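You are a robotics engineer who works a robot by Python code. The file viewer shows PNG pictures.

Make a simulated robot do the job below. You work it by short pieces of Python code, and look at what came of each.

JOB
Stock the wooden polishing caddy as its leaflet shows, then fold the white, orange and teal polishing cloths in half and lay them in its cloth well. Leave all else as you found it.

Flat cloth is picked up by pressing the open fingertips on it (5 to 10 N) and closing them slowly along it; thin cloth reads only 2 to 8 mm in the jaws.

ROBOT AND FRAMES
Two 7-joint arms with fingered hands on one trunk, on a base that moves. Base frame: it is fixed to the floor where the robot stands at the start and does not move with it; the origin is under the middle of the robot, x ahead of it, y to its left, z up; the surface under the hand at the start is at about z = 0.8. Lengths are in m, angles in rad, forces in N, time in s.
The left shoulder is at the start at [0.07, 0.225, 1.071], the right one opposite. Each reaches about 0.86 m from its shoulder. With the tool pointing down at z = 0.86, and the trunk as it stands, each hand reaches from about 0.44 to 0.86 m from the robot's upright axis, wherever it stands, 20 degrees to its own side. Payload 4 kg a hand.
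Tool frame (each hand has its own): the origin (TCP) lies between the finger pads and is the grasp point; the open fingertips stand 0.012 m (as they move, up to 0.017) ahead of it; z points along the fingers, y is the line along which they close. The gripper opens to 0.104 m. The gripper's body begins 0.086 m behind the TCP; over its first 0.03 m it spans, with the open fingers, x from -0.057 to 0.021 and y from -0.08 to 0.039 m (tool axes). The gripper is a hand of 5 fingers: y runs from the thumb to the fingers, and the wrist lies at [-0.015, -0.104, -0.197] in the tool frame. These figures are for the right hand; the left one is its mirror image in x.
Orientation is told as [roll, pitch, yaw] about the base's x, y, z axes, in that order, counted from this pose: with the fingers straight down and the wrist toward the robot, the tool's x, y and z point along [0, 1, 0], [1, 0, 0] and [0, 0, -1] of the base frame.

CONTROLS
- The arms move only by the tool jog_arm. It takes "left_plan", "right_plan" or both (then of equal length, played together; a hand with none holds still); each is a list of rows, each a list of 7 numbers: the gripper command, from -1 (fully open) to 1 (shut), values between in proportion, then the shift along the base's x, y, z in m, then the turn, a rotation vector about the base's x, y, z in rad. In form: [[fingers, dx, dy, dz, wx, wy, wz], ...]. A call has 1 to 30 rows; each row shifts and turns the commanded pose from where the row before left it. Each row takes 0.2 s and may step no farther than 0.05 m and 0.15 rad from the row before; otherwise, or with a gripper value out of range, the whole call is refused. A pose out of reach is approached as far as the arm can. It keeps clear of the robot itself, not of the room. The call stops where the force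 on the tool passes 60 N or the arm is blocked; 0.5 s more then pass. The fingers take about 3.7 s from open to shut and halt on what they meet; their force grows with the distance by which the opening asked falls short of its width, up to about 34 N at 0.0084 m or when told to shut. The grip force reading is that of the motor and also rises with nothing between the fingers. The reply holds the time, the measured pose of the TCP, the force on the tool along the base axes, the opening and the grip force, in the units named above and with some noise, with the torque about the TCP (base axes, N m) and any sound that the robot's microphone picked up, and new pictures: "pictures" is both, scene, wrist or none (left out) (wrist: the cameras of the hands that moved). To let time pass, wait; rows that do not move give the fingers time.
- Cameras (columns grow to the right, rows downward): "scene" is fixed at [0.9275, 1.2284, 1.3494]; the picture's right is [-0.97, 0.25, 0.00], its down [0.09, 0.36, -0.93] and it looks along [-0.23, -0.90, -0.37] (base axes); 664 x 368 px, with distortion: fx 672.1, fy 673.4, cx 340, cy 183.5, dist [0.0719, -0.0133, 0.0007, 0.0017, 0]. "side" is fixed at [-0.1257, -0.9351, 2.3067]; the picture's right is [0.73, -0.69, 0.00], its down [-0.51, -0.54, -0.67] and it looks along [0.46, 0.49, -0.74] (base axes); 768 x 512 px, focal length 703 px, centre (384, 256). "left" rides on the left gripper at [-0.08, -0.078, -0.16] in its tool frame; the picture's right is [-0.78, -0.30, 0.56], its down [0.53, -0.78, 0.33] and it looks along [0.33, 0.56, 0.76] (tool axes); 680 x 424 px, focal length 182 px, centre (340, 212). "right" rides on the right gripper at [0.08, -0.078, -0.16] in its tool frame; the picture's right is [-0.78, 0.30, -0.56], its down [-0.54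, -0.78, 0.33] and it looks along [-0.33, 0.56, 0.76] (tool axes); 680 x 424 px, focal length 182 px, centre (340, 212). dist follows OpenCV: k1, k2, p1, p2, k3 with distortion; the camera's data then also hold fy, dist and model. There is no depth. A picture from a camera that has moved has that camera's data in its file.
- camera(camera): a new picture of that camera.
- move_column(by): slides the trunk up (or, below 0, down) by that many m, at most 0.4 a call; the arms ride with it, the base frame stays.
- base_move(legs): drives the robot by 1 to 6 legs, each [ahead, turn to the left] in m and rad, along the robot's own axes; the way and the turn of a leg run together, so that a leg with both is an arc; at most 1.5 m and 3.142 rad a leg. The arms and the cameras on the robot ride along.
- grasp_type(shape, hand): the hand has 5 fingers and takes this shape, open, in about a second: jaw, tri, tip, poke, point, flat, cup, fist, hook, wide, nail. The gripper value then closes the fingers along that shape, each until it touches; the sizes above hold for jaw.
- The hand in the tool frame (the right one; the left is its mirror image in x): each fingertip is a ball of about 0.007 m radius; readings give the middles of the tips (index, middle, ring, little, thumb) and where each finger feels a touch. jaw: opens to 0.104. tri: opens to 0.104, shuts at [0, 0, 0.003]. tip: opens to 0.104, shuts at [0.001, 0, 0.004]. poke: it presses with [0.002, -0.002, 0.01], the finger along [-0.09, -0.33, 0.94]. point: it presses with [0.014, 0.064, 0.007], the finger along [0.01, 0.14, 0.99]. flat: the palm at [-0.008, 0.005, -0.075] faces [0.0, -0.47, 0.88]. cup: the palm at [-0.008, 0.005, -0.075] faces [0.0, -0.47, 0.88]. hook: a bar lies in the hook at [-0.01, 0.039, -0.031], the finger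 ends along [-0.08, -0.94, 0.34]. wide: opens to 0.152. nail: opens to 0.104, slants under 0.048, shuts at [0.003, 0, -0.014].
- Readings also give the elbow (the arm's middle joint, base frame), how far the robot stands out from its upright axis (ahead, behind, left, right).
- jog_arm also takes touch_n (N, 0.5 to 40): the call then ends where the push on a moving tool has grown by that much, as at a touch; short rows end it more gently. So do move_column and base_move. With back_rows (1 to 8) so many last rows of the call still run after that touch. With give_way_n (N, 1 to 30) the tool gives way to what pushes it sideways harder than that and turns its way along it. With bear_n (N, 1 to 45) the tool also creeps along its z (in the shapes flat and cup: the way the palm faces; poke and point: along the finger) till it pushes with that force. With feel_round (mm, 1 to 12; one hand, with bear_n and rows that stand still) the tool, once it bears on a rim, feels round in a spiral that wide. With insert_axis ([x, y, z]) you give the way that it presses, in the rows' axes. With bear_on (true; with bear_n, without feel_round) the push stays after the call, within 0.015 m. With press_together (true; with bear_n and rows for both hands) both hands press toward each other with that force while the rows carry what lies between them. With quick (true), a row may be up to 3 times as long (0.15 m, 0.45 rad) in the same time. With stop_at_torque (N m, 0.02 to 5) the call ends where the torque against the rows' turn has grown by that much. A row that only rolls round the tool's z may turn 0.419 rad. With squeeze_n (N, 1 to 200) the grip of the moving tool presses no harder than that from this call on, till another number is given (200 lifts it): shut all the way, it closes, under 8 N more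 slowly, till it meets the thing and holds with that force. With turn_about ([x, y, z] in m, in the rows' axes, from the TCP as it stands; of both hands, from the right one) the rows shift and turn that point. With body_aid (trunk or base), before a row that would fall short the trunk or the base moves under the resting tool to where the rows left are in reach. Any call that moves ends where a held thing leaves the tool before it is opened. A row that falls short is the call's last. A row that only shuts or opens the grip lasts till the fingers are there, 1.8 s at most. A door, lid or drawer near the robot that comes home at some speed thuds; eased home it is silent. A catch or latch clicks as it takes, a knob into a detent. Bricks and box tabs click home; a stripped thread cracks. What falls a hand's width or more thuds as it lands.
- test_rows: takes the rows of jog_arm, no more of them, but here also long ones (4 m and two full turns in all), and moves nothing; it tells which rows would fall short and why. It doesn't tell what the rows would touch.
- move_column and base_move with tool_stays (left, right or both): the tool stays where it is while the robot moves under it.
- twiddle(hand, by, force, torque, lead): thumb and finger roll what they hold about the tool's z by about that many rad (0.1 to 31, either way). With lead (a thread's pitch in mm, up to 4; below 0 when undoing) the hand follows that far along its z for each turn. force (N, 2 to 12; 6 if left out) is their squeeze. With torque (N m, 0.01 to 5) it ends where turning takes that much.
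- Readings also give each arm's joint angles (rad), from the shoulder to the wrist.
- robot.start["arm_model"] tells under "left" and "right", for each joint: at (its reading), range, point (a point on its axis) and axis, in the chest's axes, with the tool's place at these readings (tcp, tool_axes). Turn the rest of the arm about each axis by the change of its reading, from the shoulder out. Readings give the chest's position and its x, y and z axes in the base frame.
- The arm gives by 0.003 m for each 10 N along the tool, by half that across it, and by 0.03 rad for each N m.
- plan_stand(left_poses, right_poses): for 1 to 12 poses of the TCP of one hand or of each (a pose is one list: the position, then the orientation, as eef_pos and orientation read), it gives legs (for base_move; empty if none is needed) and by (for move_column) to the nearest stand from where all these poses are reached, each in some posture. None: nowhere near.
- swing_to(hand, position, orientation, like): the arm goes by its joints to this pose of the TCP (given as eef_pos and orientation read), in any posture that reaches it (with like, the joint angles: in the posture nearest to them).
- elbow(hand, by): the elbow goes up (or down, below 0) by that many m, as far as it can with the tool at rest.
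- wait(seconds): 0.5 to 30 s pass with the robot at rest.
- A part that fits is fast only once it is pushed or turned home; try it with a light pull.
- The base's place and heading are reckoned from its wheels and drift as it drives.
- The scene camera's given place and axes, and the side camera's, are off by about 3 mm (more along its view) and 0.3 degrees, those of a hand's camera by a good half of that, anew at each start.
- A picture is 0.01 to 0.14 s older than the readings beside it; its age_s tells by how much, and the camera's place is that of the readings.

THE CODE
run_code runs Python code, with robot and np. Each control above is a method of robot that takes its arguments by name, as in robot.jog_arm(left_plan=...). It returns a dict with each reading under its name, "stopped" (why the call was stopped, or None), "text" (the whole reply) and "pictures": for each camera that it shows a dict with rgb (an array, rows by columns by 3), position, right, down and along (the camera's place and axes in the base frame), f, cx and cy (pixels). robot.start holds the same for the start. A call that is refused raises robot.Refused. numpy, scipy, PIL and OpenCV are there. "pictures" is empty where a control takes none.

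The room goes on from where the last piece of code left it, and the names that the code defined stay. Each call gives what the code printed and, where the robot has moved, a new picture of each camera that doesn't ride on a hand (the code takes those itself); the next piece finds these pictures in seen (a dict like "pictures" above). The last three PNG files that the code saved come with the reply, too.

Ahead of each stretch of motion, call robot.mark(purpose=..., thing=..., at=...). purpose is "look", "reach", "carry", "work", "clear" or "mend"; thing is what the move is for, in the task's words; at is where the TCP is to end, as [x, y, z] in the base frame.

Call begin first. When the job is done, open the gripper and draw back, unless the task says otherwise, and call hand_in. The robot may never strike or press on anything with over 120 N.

Request:
begin()

```text
The code runs in /workdir/runs/start0.
clock: 0.0
left_eef_pos: [0.5025, 0.3472, 1.0485]
left_orientation: [0.0, 0.0, 0.0]
left_wrist_force: [0.0, 0.0, 0.0]
left_moment: [0.0, 0.0, 0.0]
left_opening: 0.1036
left_finger_force: 0.1
left_shape: jaw
left_fingertips: [[-0.0062, 0.0575, 0.0024], [0.0102, 0.0588, 0.0037], [0.0284, 0.0606, -0.0005], [0.044, 0.0566, -0.0188], [-0.0003, -0.0584, 0.0023]]
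left_joint angles: [1.389, 1.178, -0.752, 1.937, 1.312, -1.698, 0.618]
left_elbow: [0.209, 0.525, 1.06]
right_eef_pos: [0.5242, -0.1266, 1.0447]
right_orientation: [0.0, 0.0, -0.002]
right_wrist_force: [0.0, 0.0, 0.0]
right_moment: [0.0, 0.0, 0.0]
right_opening: 0.1036
right_finger_force: 0.1
right_shape: jaw
right_fingertips: [[0.0062, 0.0584, 0.0038], [-0.0105, 0.0591, 0.0047], [-0.0272, 0.0591, -0.0004], [-0.0426, 0.0571, -0.0188], [0.0001, -0.0587, 0.0023]]
right_joint angles: [1.696, 0.66, -1.164, 1.929, 1.211, -1.772, 1.15]
right_elbow: [0.339, -0.413, 1.113]
trunk travel left (down, up): [-0.566, 0.374]
robot x, y, heading: [-0.0015, -0.0017, 0.0]
stands out: [0.6, 0.27, 0.6, 0.49]
chest position: [0.0002, 0.0001, 1.071]
chest axes: [[1.0, 0.0, -0.0002], [0.0, 1.0, -0.0001], [0.0002, 0.0001, 1.0]]
at 0 s; pictures: scene, side
```

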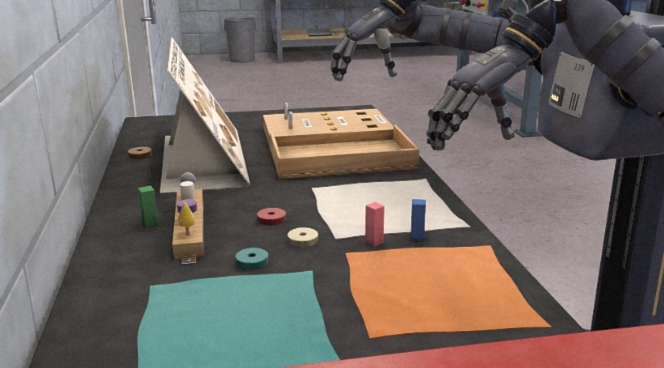

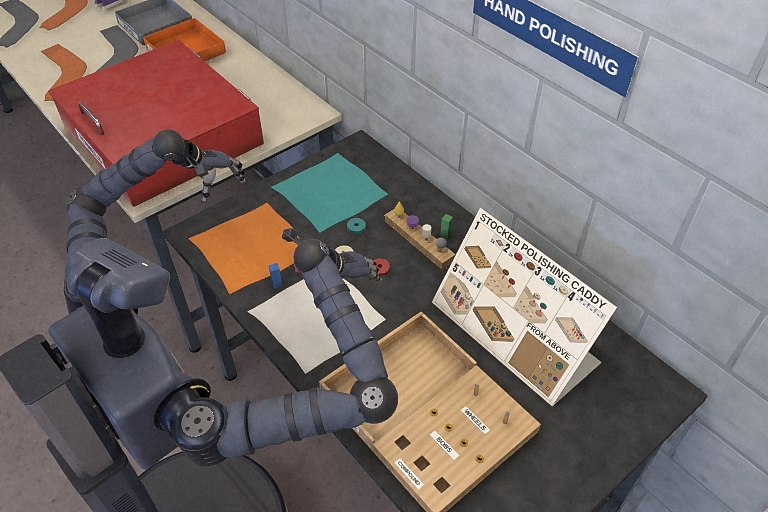

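```python
from PIL import Image
import cv2, os
print(os.getcwd())
print(robot.start.keys())
P={}
for c in ['scene','side','left','right']:
    r=robot.camera(camera=c)
    print(r.keys())
    p=r['pictures'][c]; P[c]=p
    print({k:v for k,v in p.items() if k!='rgb'})
def save(rgb,name,box=None,s=1):
    im=Image.fromarray(np.asarray(rgb).astype(np.uint8))
    if box: im=im.crop(box)
    if s!=1: im=im.resize((int(im.width*s),int(im.height*s)),Image.LANCZOS)
    im.save(name)
save(P['side']['rgb'],'a.png',(420,195,630,415),5)
save(P['left']['rgb'],'l.png',None,2)
save(P['right']['rgb'],'r.png',None,2)
```

```text
/workdir/runs/start0
dict_keys(['stopped', 'text', 'clock', 'left_eef_pos', 'left_orientation', 'left_wrist_force', 'left_moment', 'left_opening', 'left_finger_force', 'left_shape', 'left_fingertips', 'left_joint angles', 'left_elbow', 'right_eef_pos', 'right_orientation', 'right_wrist_force', 'right_moment', 'right_opening', 'right_finger_force', 'right_shape', 'right_fingertips', 'right_joint angles', 'right_elbow', 'trunk travel left (down, up)', 'robot x, y, heading', 'stands out', 'chest position', 'chest axes', 'pictures', 'arm_model'])
dict_keys(['stopped', 'text', 'taken', 'pictures'])
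{'position': array([0.9275, 1.2284, 1.3494]), 'right': array([-0.9681,  0.2507,  0.    ]), 'down': array([ 0.092 ,  0.3551, -0.9303]), 'along': array([-0.2332, -0.9006, -0.3668]), 'f': 672.1, 'cx': 340.0, 'cy': 183.5, 'fy': 673.4, 'dist': array([ 0.0719, -0.0133,  0.0007,  0.0017,  0.    ]), 'model': 'radial', 'age_s': 0.111}
dict_keys(['stopped', 'text', 'taken', 'pictures'])
{'position': array([-0.1257, -0.9351,  2.3067]), 'right': array([ 0.7262, -0.6874,  0.    ]), 'down': array([-0.511 , -0.5398, -0.6689]), 'along': array([ 0.4599,  0.4858, -0.7433]), 'f': 703.4, 'cx': 384.0, 'cy': 256.0, 'age_s': 0.124}
dict_keys(['stopped', 'text', 'taken', 'pictures'])
{'position': array([0.4249, 0.2674, 1.2094]), 'right': array([-0.2963, -0.7756, -0.5574]), 'down': array([-0.7764,  0.5354, -0.3323]), 'along': array([ 0.5561,  0.3343, -0.7609]), 'f': 181.7, 'cx': 340.0, 'cy': 212.0, 'age_s': 0.123}
dict_keys(['stopped', 'text', 'taken', 'pictures'])
{'position': array([ 0.4476, -0.0464,  1.2057]), 'right': array([ 0.2949, -0.7767,  0.5565]), 'down': array([-0.7785, -0.5331, -0.3314]), 'along': array([ 0.5541, -0.3355, -0.7618]), 'f': 181.7, 'cx': 340.0, 'cy': 212.0, 'age_s': 0.109}
at 0 s; pictures: a.png, l.png, r.png
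```

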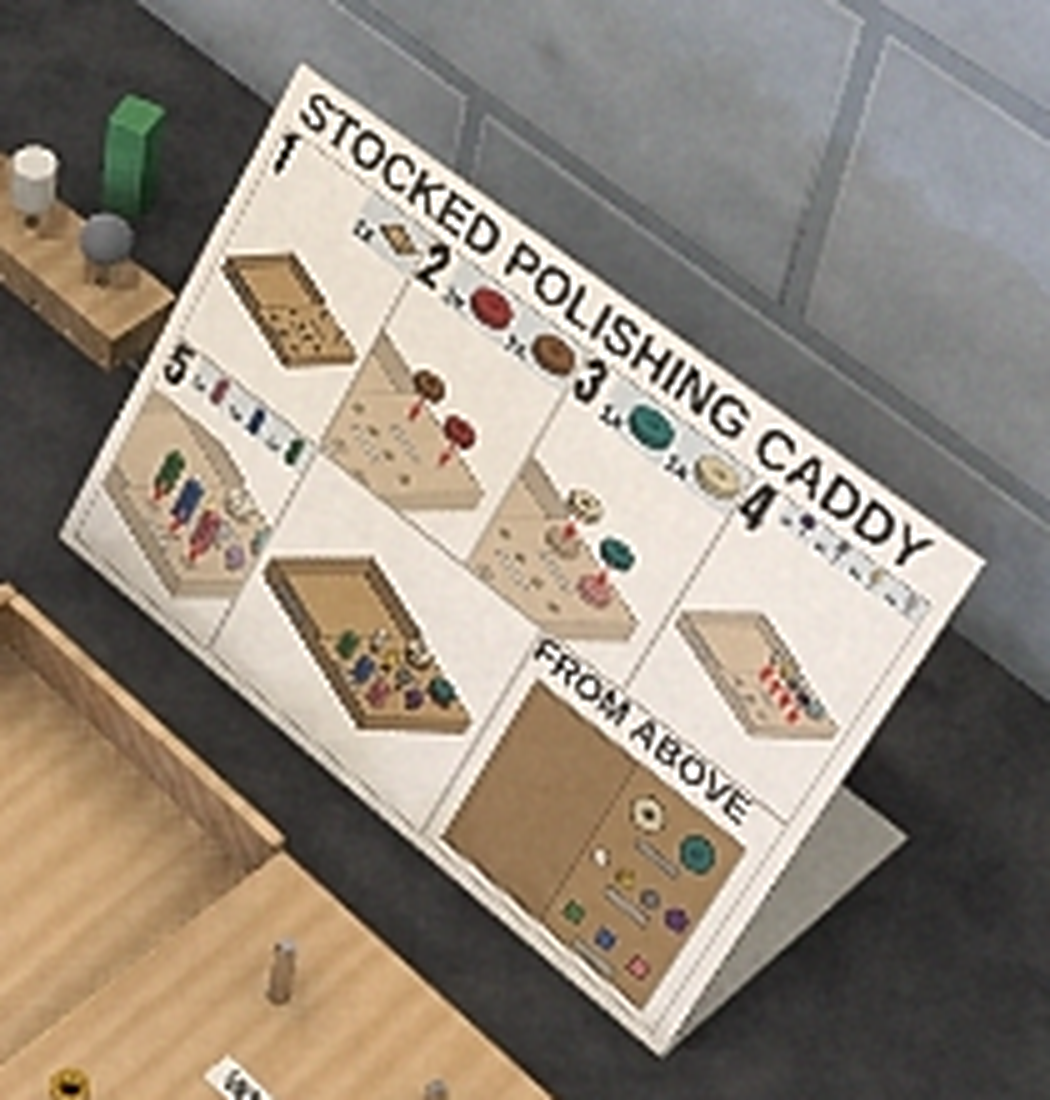

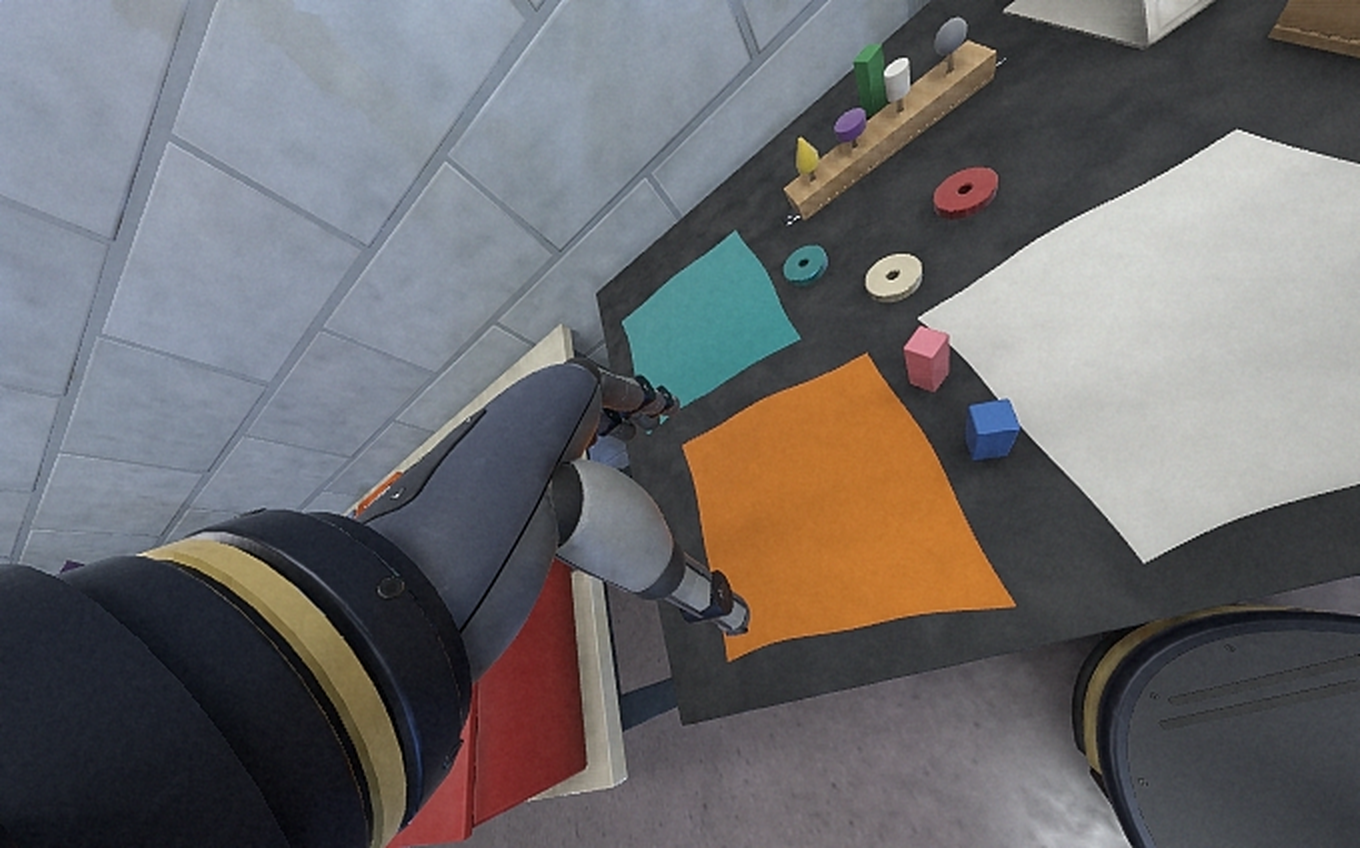

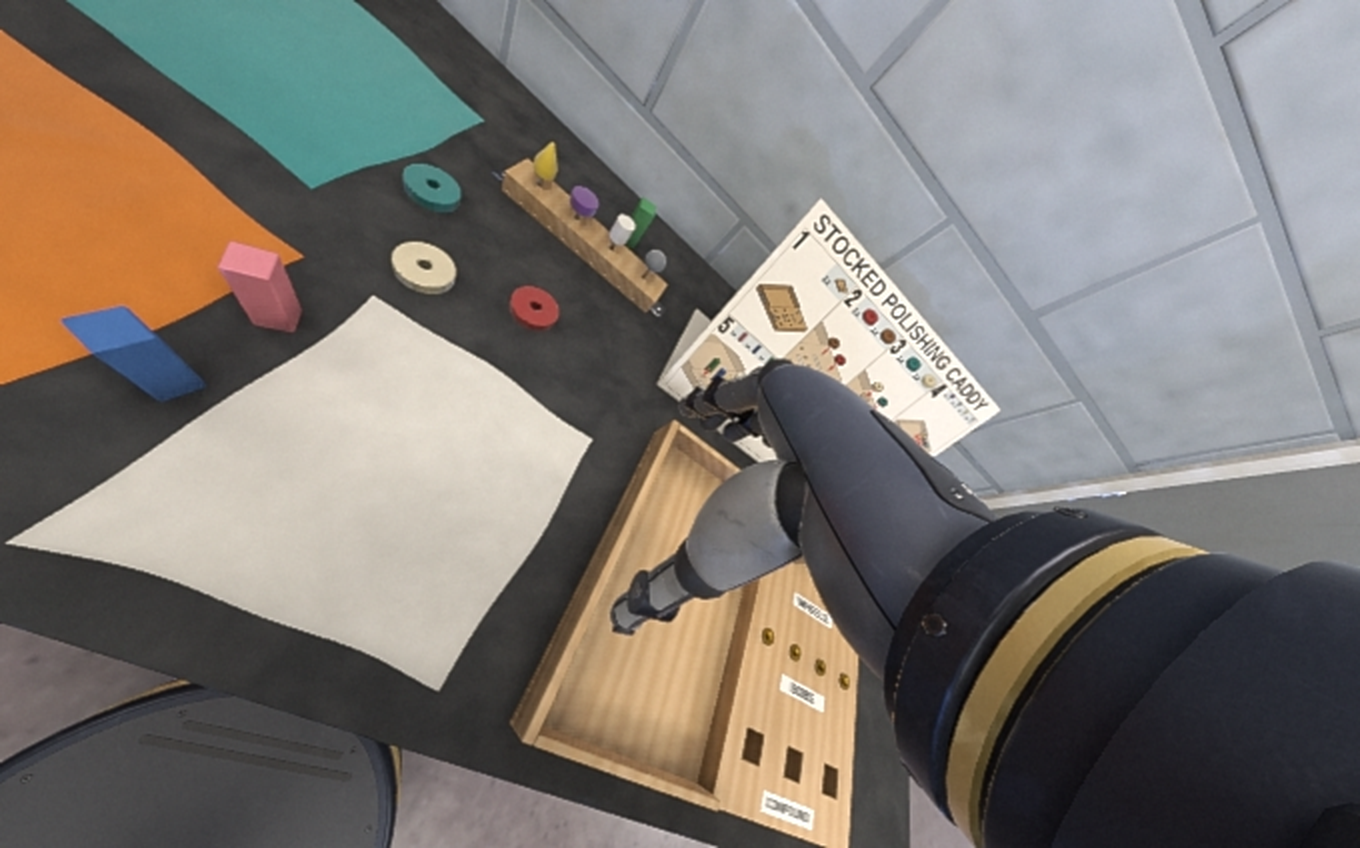

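```python
def avg(c,n=8):
    ims=[]
    for i in range(n):
        p=robot.camera(camera=c)['pictures'][c]
        ims.append(p['rgb'].astype(float))
    p=dict(p); p['rgb']=np.clip(np.mean(ims,0),0,255).astype(np.uint8); p['f32']=np.mean(ims,0)
    return p
A={c:avg(c,12) for c in ['scene','side','left','right']}
A0=A
src=np.float32([[420+303/5,195+63/5],[420+986/5,195+563/5],[420+665/5,195+1056/5],[420+60/5,195+540/5]])-0.5
W,H=1500,1100
M=cv2.getPerspectiveTransform(src,np.float32([[0,0],[W,0],[W,H],[0,H]]))
w=cv2.warpPerspective(A['side']['rgb'],M,(W,H),flags=cv2.INTER_LANCZOS4)
save(w,'a.png')
save(A['scene']['rgb'],'b.png',(100,20,500,300),3.5)
save(A['right']['rgb'],'c.png',(320,90,510,240),7)
print(robot.start['arm_model'])
```

```text
{'left': {'at': [1.38928, 1.17897, -0.75311, 1.93749, 1.31231, -1.69838, 0.6182], 'range': [[-1.15192, 2.96706], [-0.40143, 2.56563], [-2.56563, 2.56563], [0.03491, 2.51327], [-2.86234, 2.86234], [-2.00713, 2.00713], [-3.00197, 3.00197]], 'point': [[0.0698, 0.1549, 0.0001], [0.0698, 0.2249, 0.0001], [0.107, 0.3164, -0.0067], [0.2089, 0.5247, -0.0105], [0.2777, 0.483, 0.0509], [0.3975, 0.3617, 0.1748], [0.4307, 0.3618, 0.131]], 'axis': [[0.0, -1.0, -0.0001], [0.1803, -0.0001, 0.9836], [-0.3757, -0.9242, 0.0688], [0.5399, -0.2786, -0.7943], [-0.5685, 0.5752, -0.5882], [-0.4621, -0.8148, -0.3501], [-0.6027, -0.001, 0.7979]], 'slides': [False, False, False, False, False, False, False], 'tcp': [0.5022, 0.347, -0.0223], 'tool_axes': [[-0.0004, 1.0, 0.001], [1.0, 0.0004, 0.0012], [0.0012, 0.001, -1.0]]}, 'right': {'at': [1.69681, 0.65904, -1.16361, 1.92859, 1.21073, -1.77064, 1.15035], 'range': [[-1.15192, 2.96706], [-0.40143, 2.56563], [-2.56563, 2.56563], [0.03491, 2.51327], [-2.86234, 2.86234], [-2.00713, 2.00713], [-3.00197, 3.00197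]], 'point': [[0.0698, -0.1551, 0.0001], [0.0698, -0.2251, 0.0001], [0.1475, -0.2857, 0.0099], [0.3388, -0.4126, 0.0421], [0.377, -0.3303, 0.0869], [0.4194, -0.1418, 0.1711], [0.4525, -0.1418, 0.1272]], 'axis': [[0.0, -1.0, -0.0001], [0.1258, 0.0001, -0.9921], [0.7843, -0.6123, 0.0994], [-0.3561, -0.3132, 0.8804], [0.2011, 0.8944, 0.3996], [0.7286, -0.4092, 0.5493], [0.6018, -0.0005, -0.7986]], 'slides': [False, False, False, False, False, False, False], 'tcp': [0.5239, -0.1268, -0.0261], 'tool_axes': [[0.0011, 1.0, 0.0003], [1.0, -0.0011, 0.0], [0.0, 0.0003, -1.0]]}}
at 0 s; pictures: a.png, b.png, c.png
```

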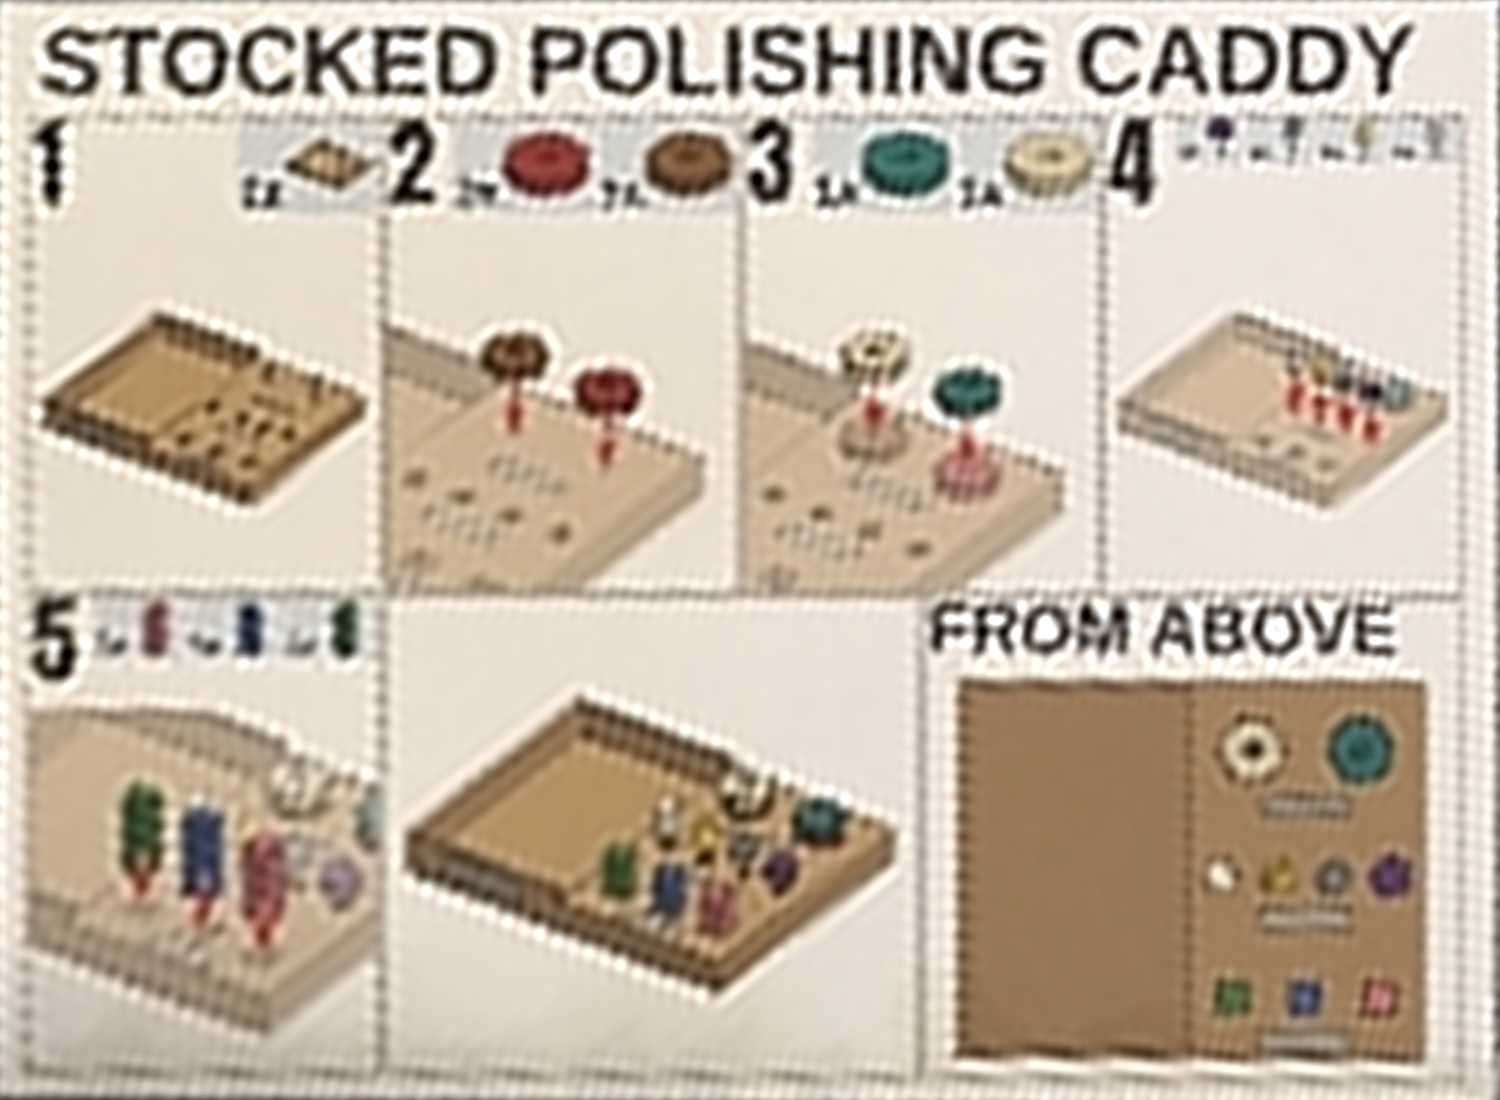

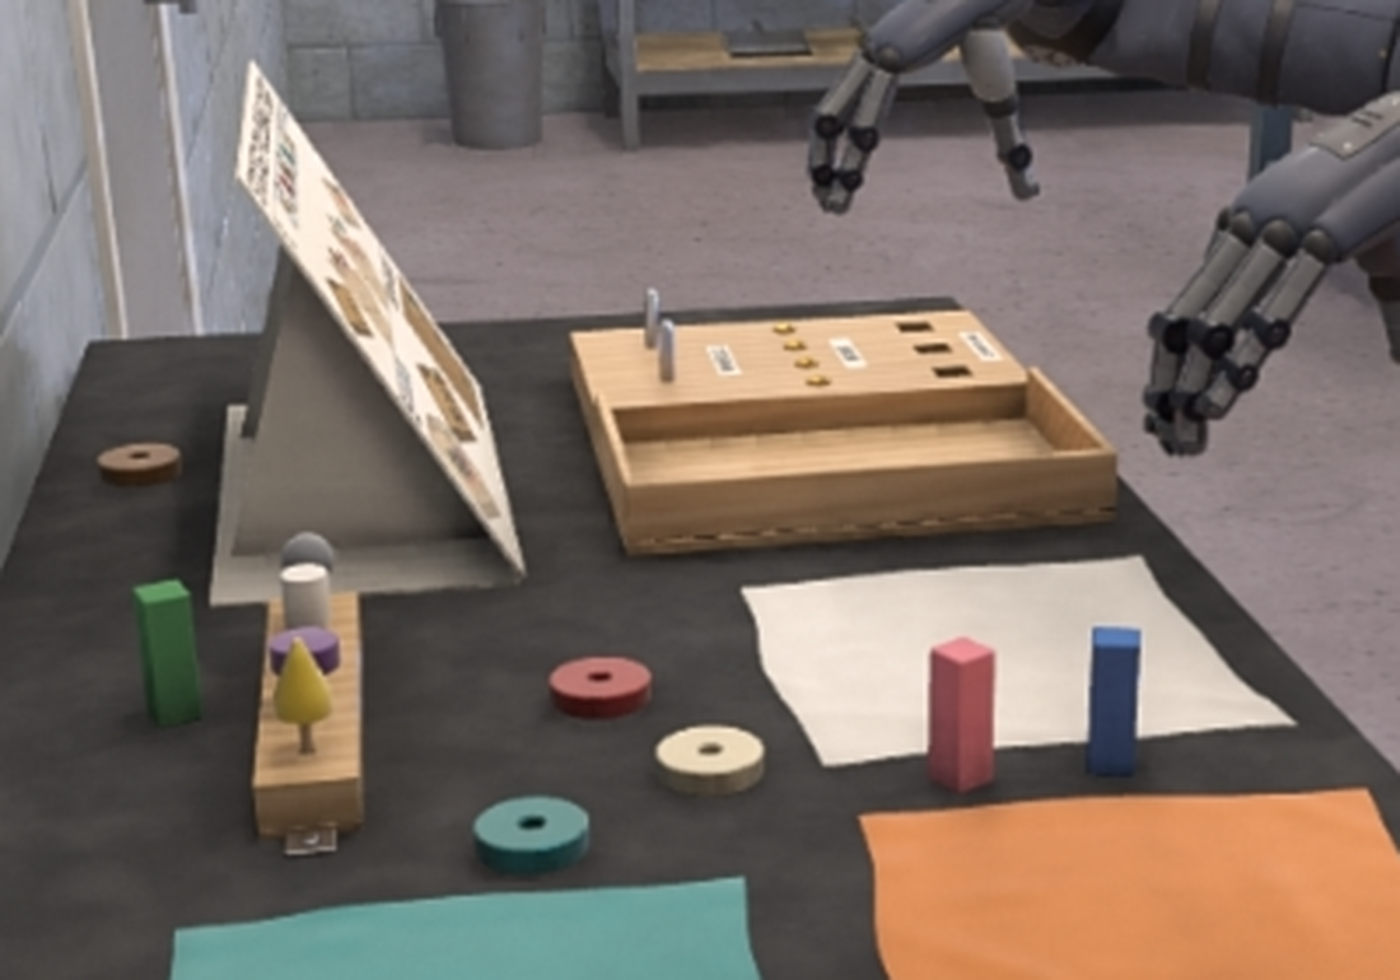

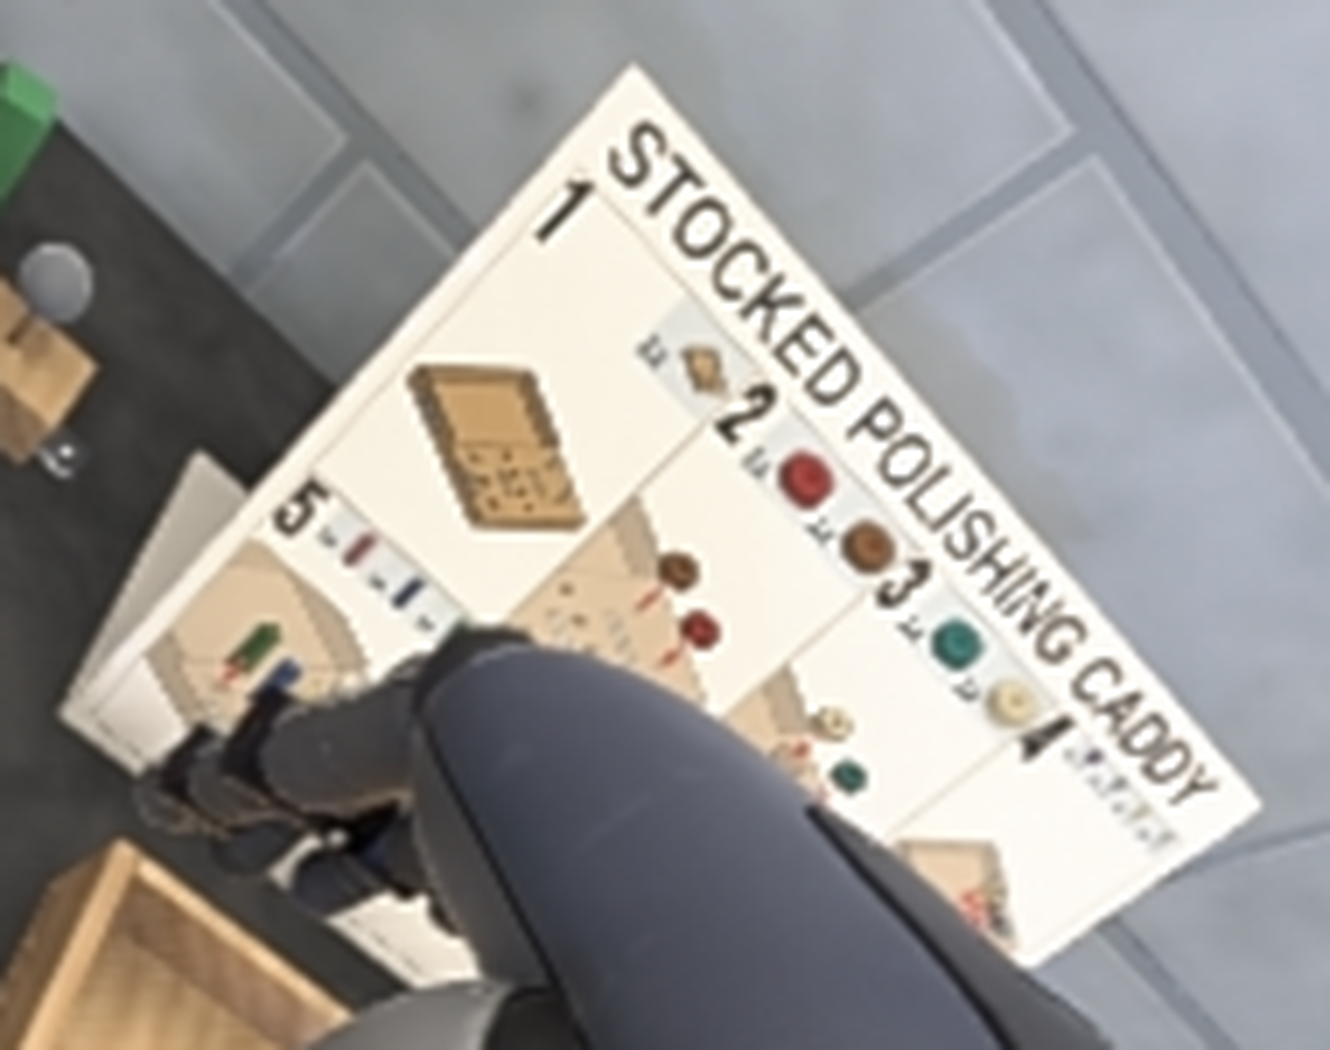

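```python
def proj(p,X):
    X=np.atleast_2d(np.asarray(X,float))-p['position']
    x=X@p['right']/(X@p['along']); y=X@p['down']/(X@p['along'])
    if 'dist' in p:
        k1,k2,p1,p2,k3=p['dist']; r2=x*x+y*y; g=1+k1*r2+k2*r2**2+k3*r2**3
        x,y=x*g+2*p1*x*y+p2*(r2+2*x*x), y*g+p1*(r2+2*y*y)+2*p2*x*y
    return np.stack([p['cx']+p['f']*x,p['cy']+p.get('fy',p['f'])*y],-1)
def ray(p,u,v):
    x=(u-p['cx'])/p['f']; y=(v-p['cy'])/p.get('fy',p['f'])
    if 'dist' in p:
        x,y=cv2.undistortPoints(np.array([[[x,y]]],float),np.eye(3),np.array(p['dist']))[0,0]
    d=p['along']+x*p['right']+y*p['down']; return d/np.linalg.norm(d)
def onz(p,u,v,z):
    d=ray(p,u,v); return p['position']+d*(z-p['position'][2])/d[2]
def tri(obs):
    S=np.zeros((3,3)); b=np.zeros(3)
    for it in range(2):
        S[:]=0;b[:]=0
        for p,(u,v) in obs:
            d=ray(p,u,v); w=1 if it==0 else (p['f']/np.linalg.norm(X-p['position']))**2
            Q=np.eye(3)-np.outer(d,d); S+=w*Q; b+=w*Q@p['position']
        X=np.linalg.solve(S,b)
    return X,[np.round(proj(p,X)[0]-np.array(uv),1).tolist() for p,uv in obs]
from PIL import ImageDraw
def crop(p,box,s,name=None,pts=None,step=10,lines=None):
    # continuous coords: pixel i covers [i,i+1]
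    im=Image.fromarray(p['rgb']).crop(box); im=im.resize((int(im.width*s),int(im.height*s)),Image.BICUBIC)
    d=ImageDraw.Draw(im)
    for u in range((box[0]//step+1)*step,box[2],step):
        d.line([((u-box[0])*s,0),((u-box[0])*s,8)],fill=(255,255,0)); d.text(((u-box[0])*s+2,8),str(u),fill=(255,255,0))
    for v in range((box[1]//step+1)*step,box[3],step):
        d.line([(0,(v-box[1])*s),(8,(v-box[1])*s)],fill=(255,255,0)); d.text((10,(v-box[1])*s-5),str(v),fill=(255,255,0))
    if pts is not None:
        for u,v in proj(p,pts):
            x,y=(u-box[0])*s,(v-box[1])*s
            d.line([(x-5,y),(x+5,y)],fill=(0,255,0)); d.line([(x,y-5),(x,y+5)],fill=(0,255,0))
    if lines is not None:
        for L in lines:
            q=(proj(p,L)-np.array(box[:2]))*s
            d.line([tuple(a) for a in q],fill=(0,255,0))
    if name: im.save(name)
    return im
def ortho(p,x0,x1,y0,y1,z,res=0.001,name=None,grid=0.05,pts=None):
    # up = +x, left = +y
    xs=np.arange(x1,x0,-res); ys=np.arange(y1,y0,-res)
    XX,YY=np.meshgrid(xs,ys,indexing='ij')
    Q=np.stack([XX.ravel(),YY.ravel(),np.full(XX.size,z)],1)
    uv=proj(p,Q)-0.5
    bad=((Q-p['position'])@p['along'])<0.01
    uv[bad]=-100
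    uv=uv.reshape(XX.shape+(2,)).astype(np.float32)
    im=Image.fromarray(cv2.remap(p['rgb'],uv[...,0],uv[...,1],cv2.INTER_CUBIC))
    d=ImageDraw.Draw(im,'RGBA')
    if grid:
        for x in np.arange(np.ceil(x0/grid)*grid,x1,grid):
            r=(x1-x)/res; d.line([(0,r),(im.width,r)],fill=(255,255,0,70)); d.text((2,r),'%.3f'%x,fill=(255,255,0))
        for y in np.arange(np.ceil(y0/grid)*grid,y1,grid):
            c=(y1-y)/res; d.line([(c,0),(c,im.height)],fill=(255,255,0,70)); d.text((c+2,2),'%.3f'%y,fill=(255,255,0))
    if pts is not None:
        for q in pts:
            x,y=(y1-q[1])/res,(x1-q[0])/res
            d.line([(x-5,y),(x+5,y)],fill=(0,255,0)); d.line([(x,y-5),(x,y+5)],fill=(0,255,0))
    if name: im.save(name)
    return im
ortho(A['side'],0.2,1.15,-0.8,0.8,0.8,0.001,'a.png')
ortho(A['scene'],0.2,1.15,-0.8,0.8,0.8,0.001,'b.png')
ortho(A['left'],0.2,1.15,-0.8,0.8,0.8,0.001,'c.png')
```

```text
at 0 s; pictures: a.png, b.png, c.png
```

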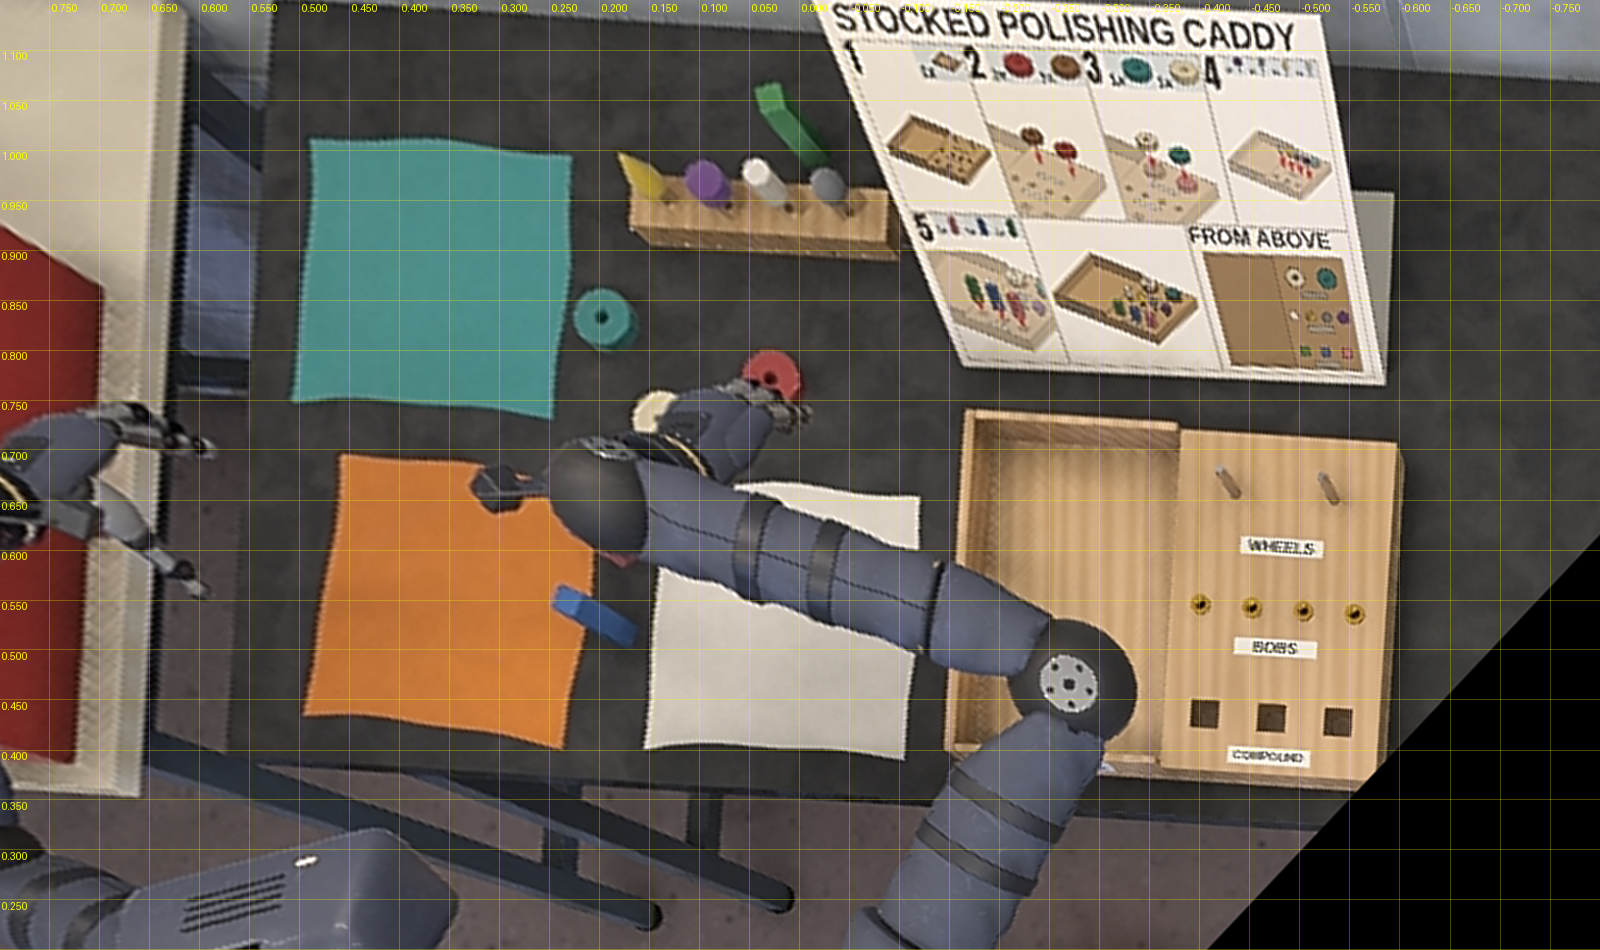

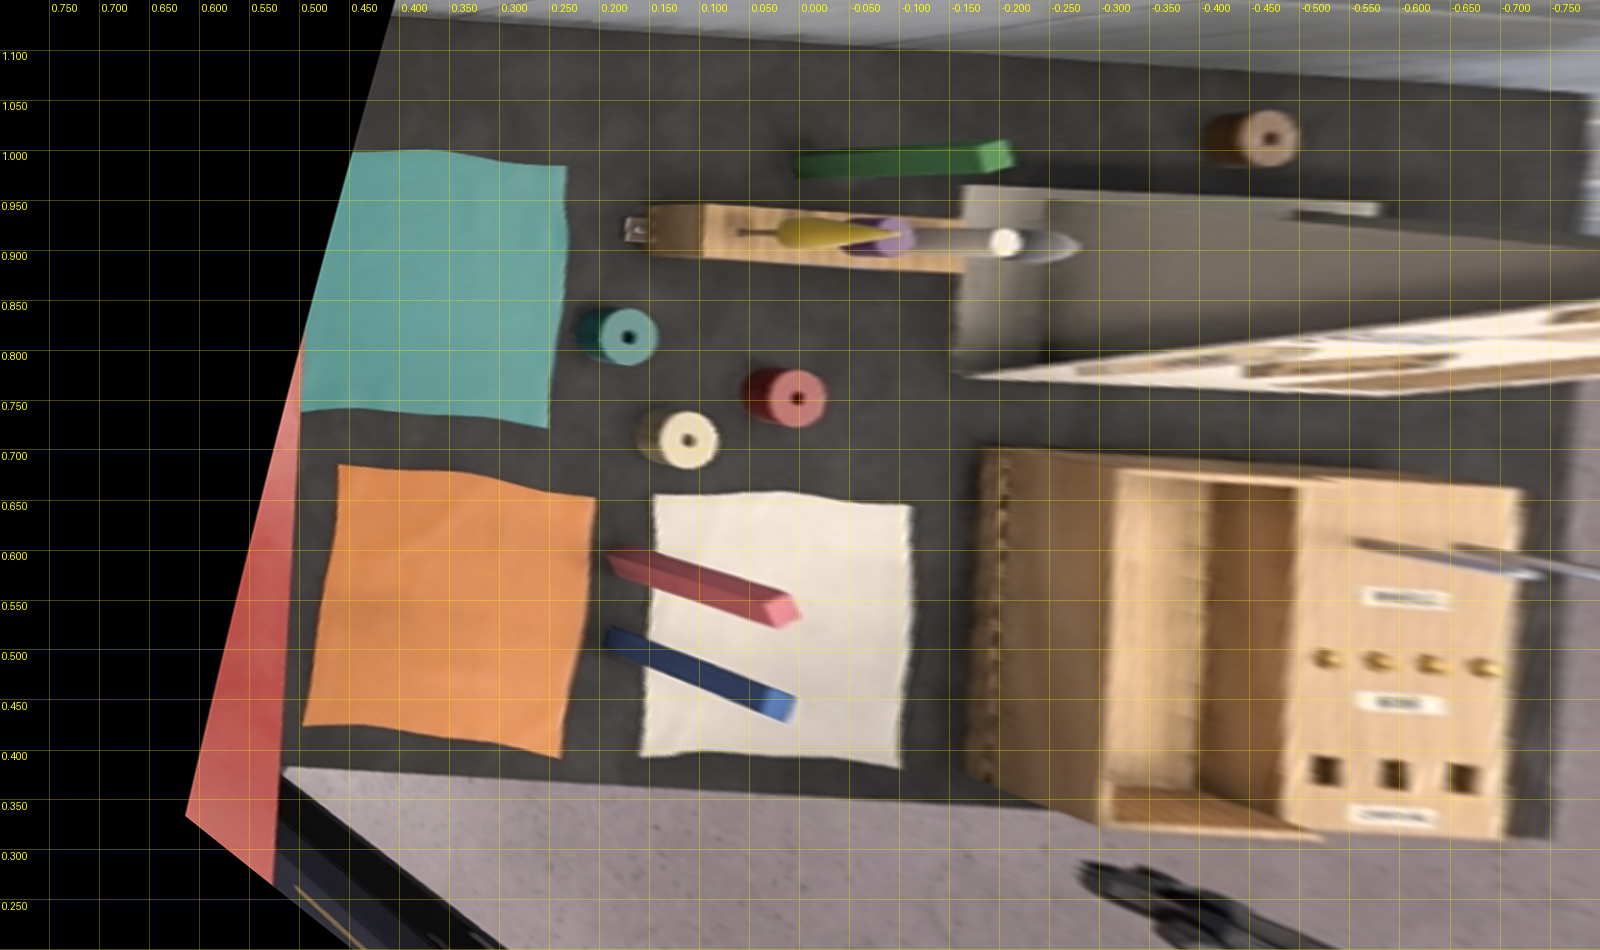

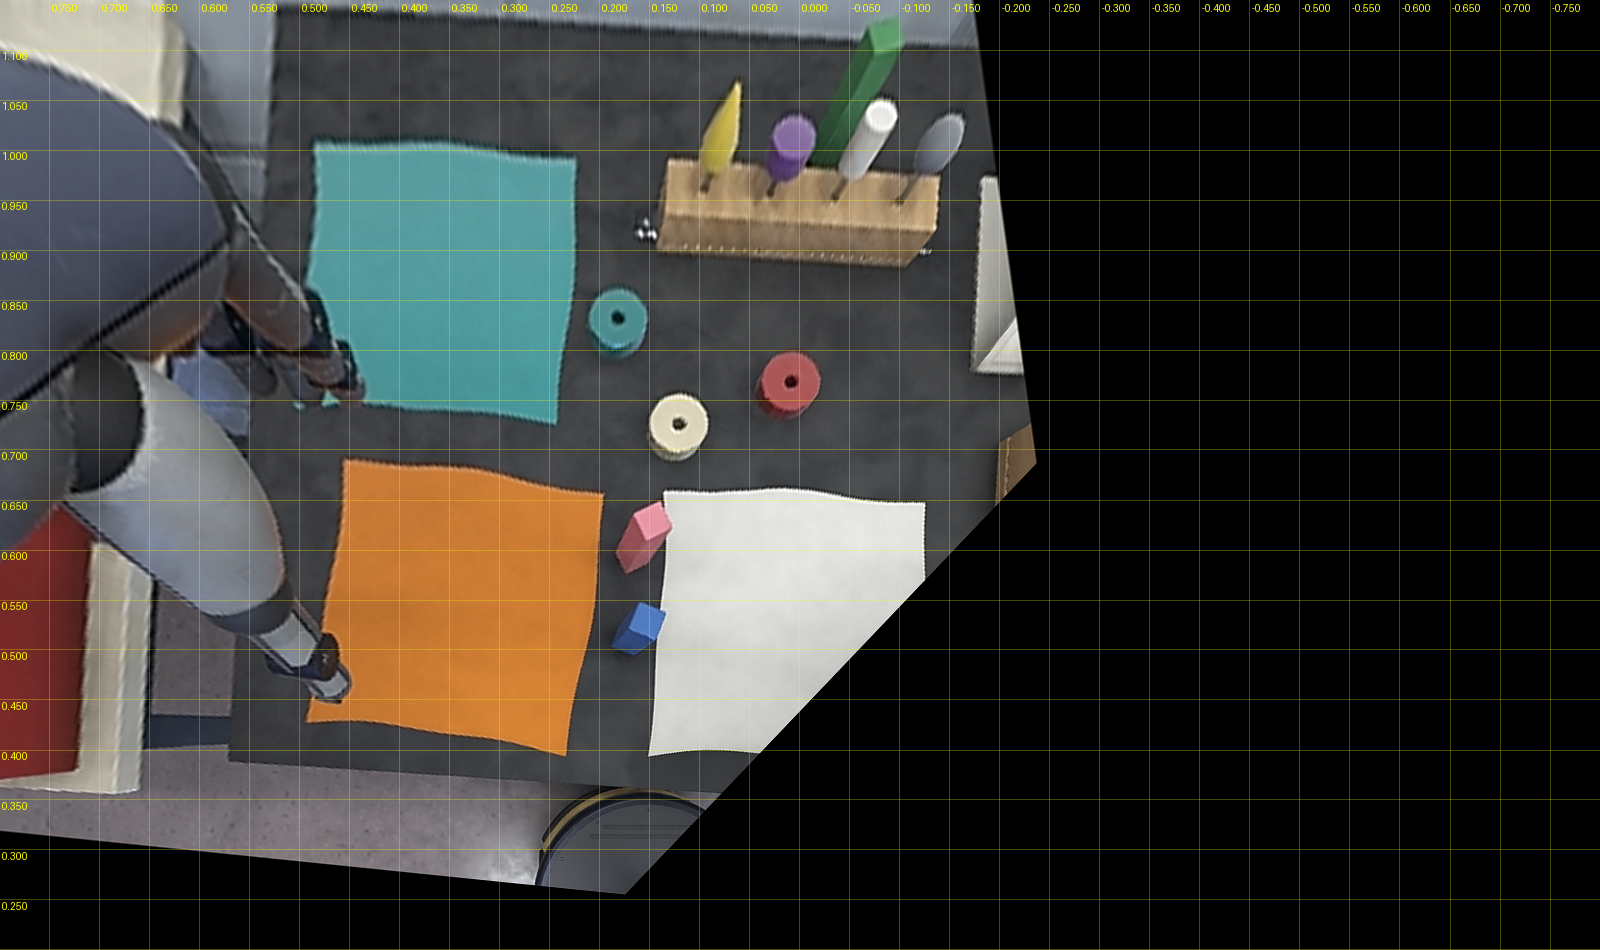

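```python
crop(A['side'],(310,300,550,512),6,'a.png')
crop(A['scene'],(250,90,430,190),8,'b.png')
crop(A['right'],(240,200,450,424),6,'c.png')
```

```text
at 0 s; pictures: a.png, b.png, c.png
```

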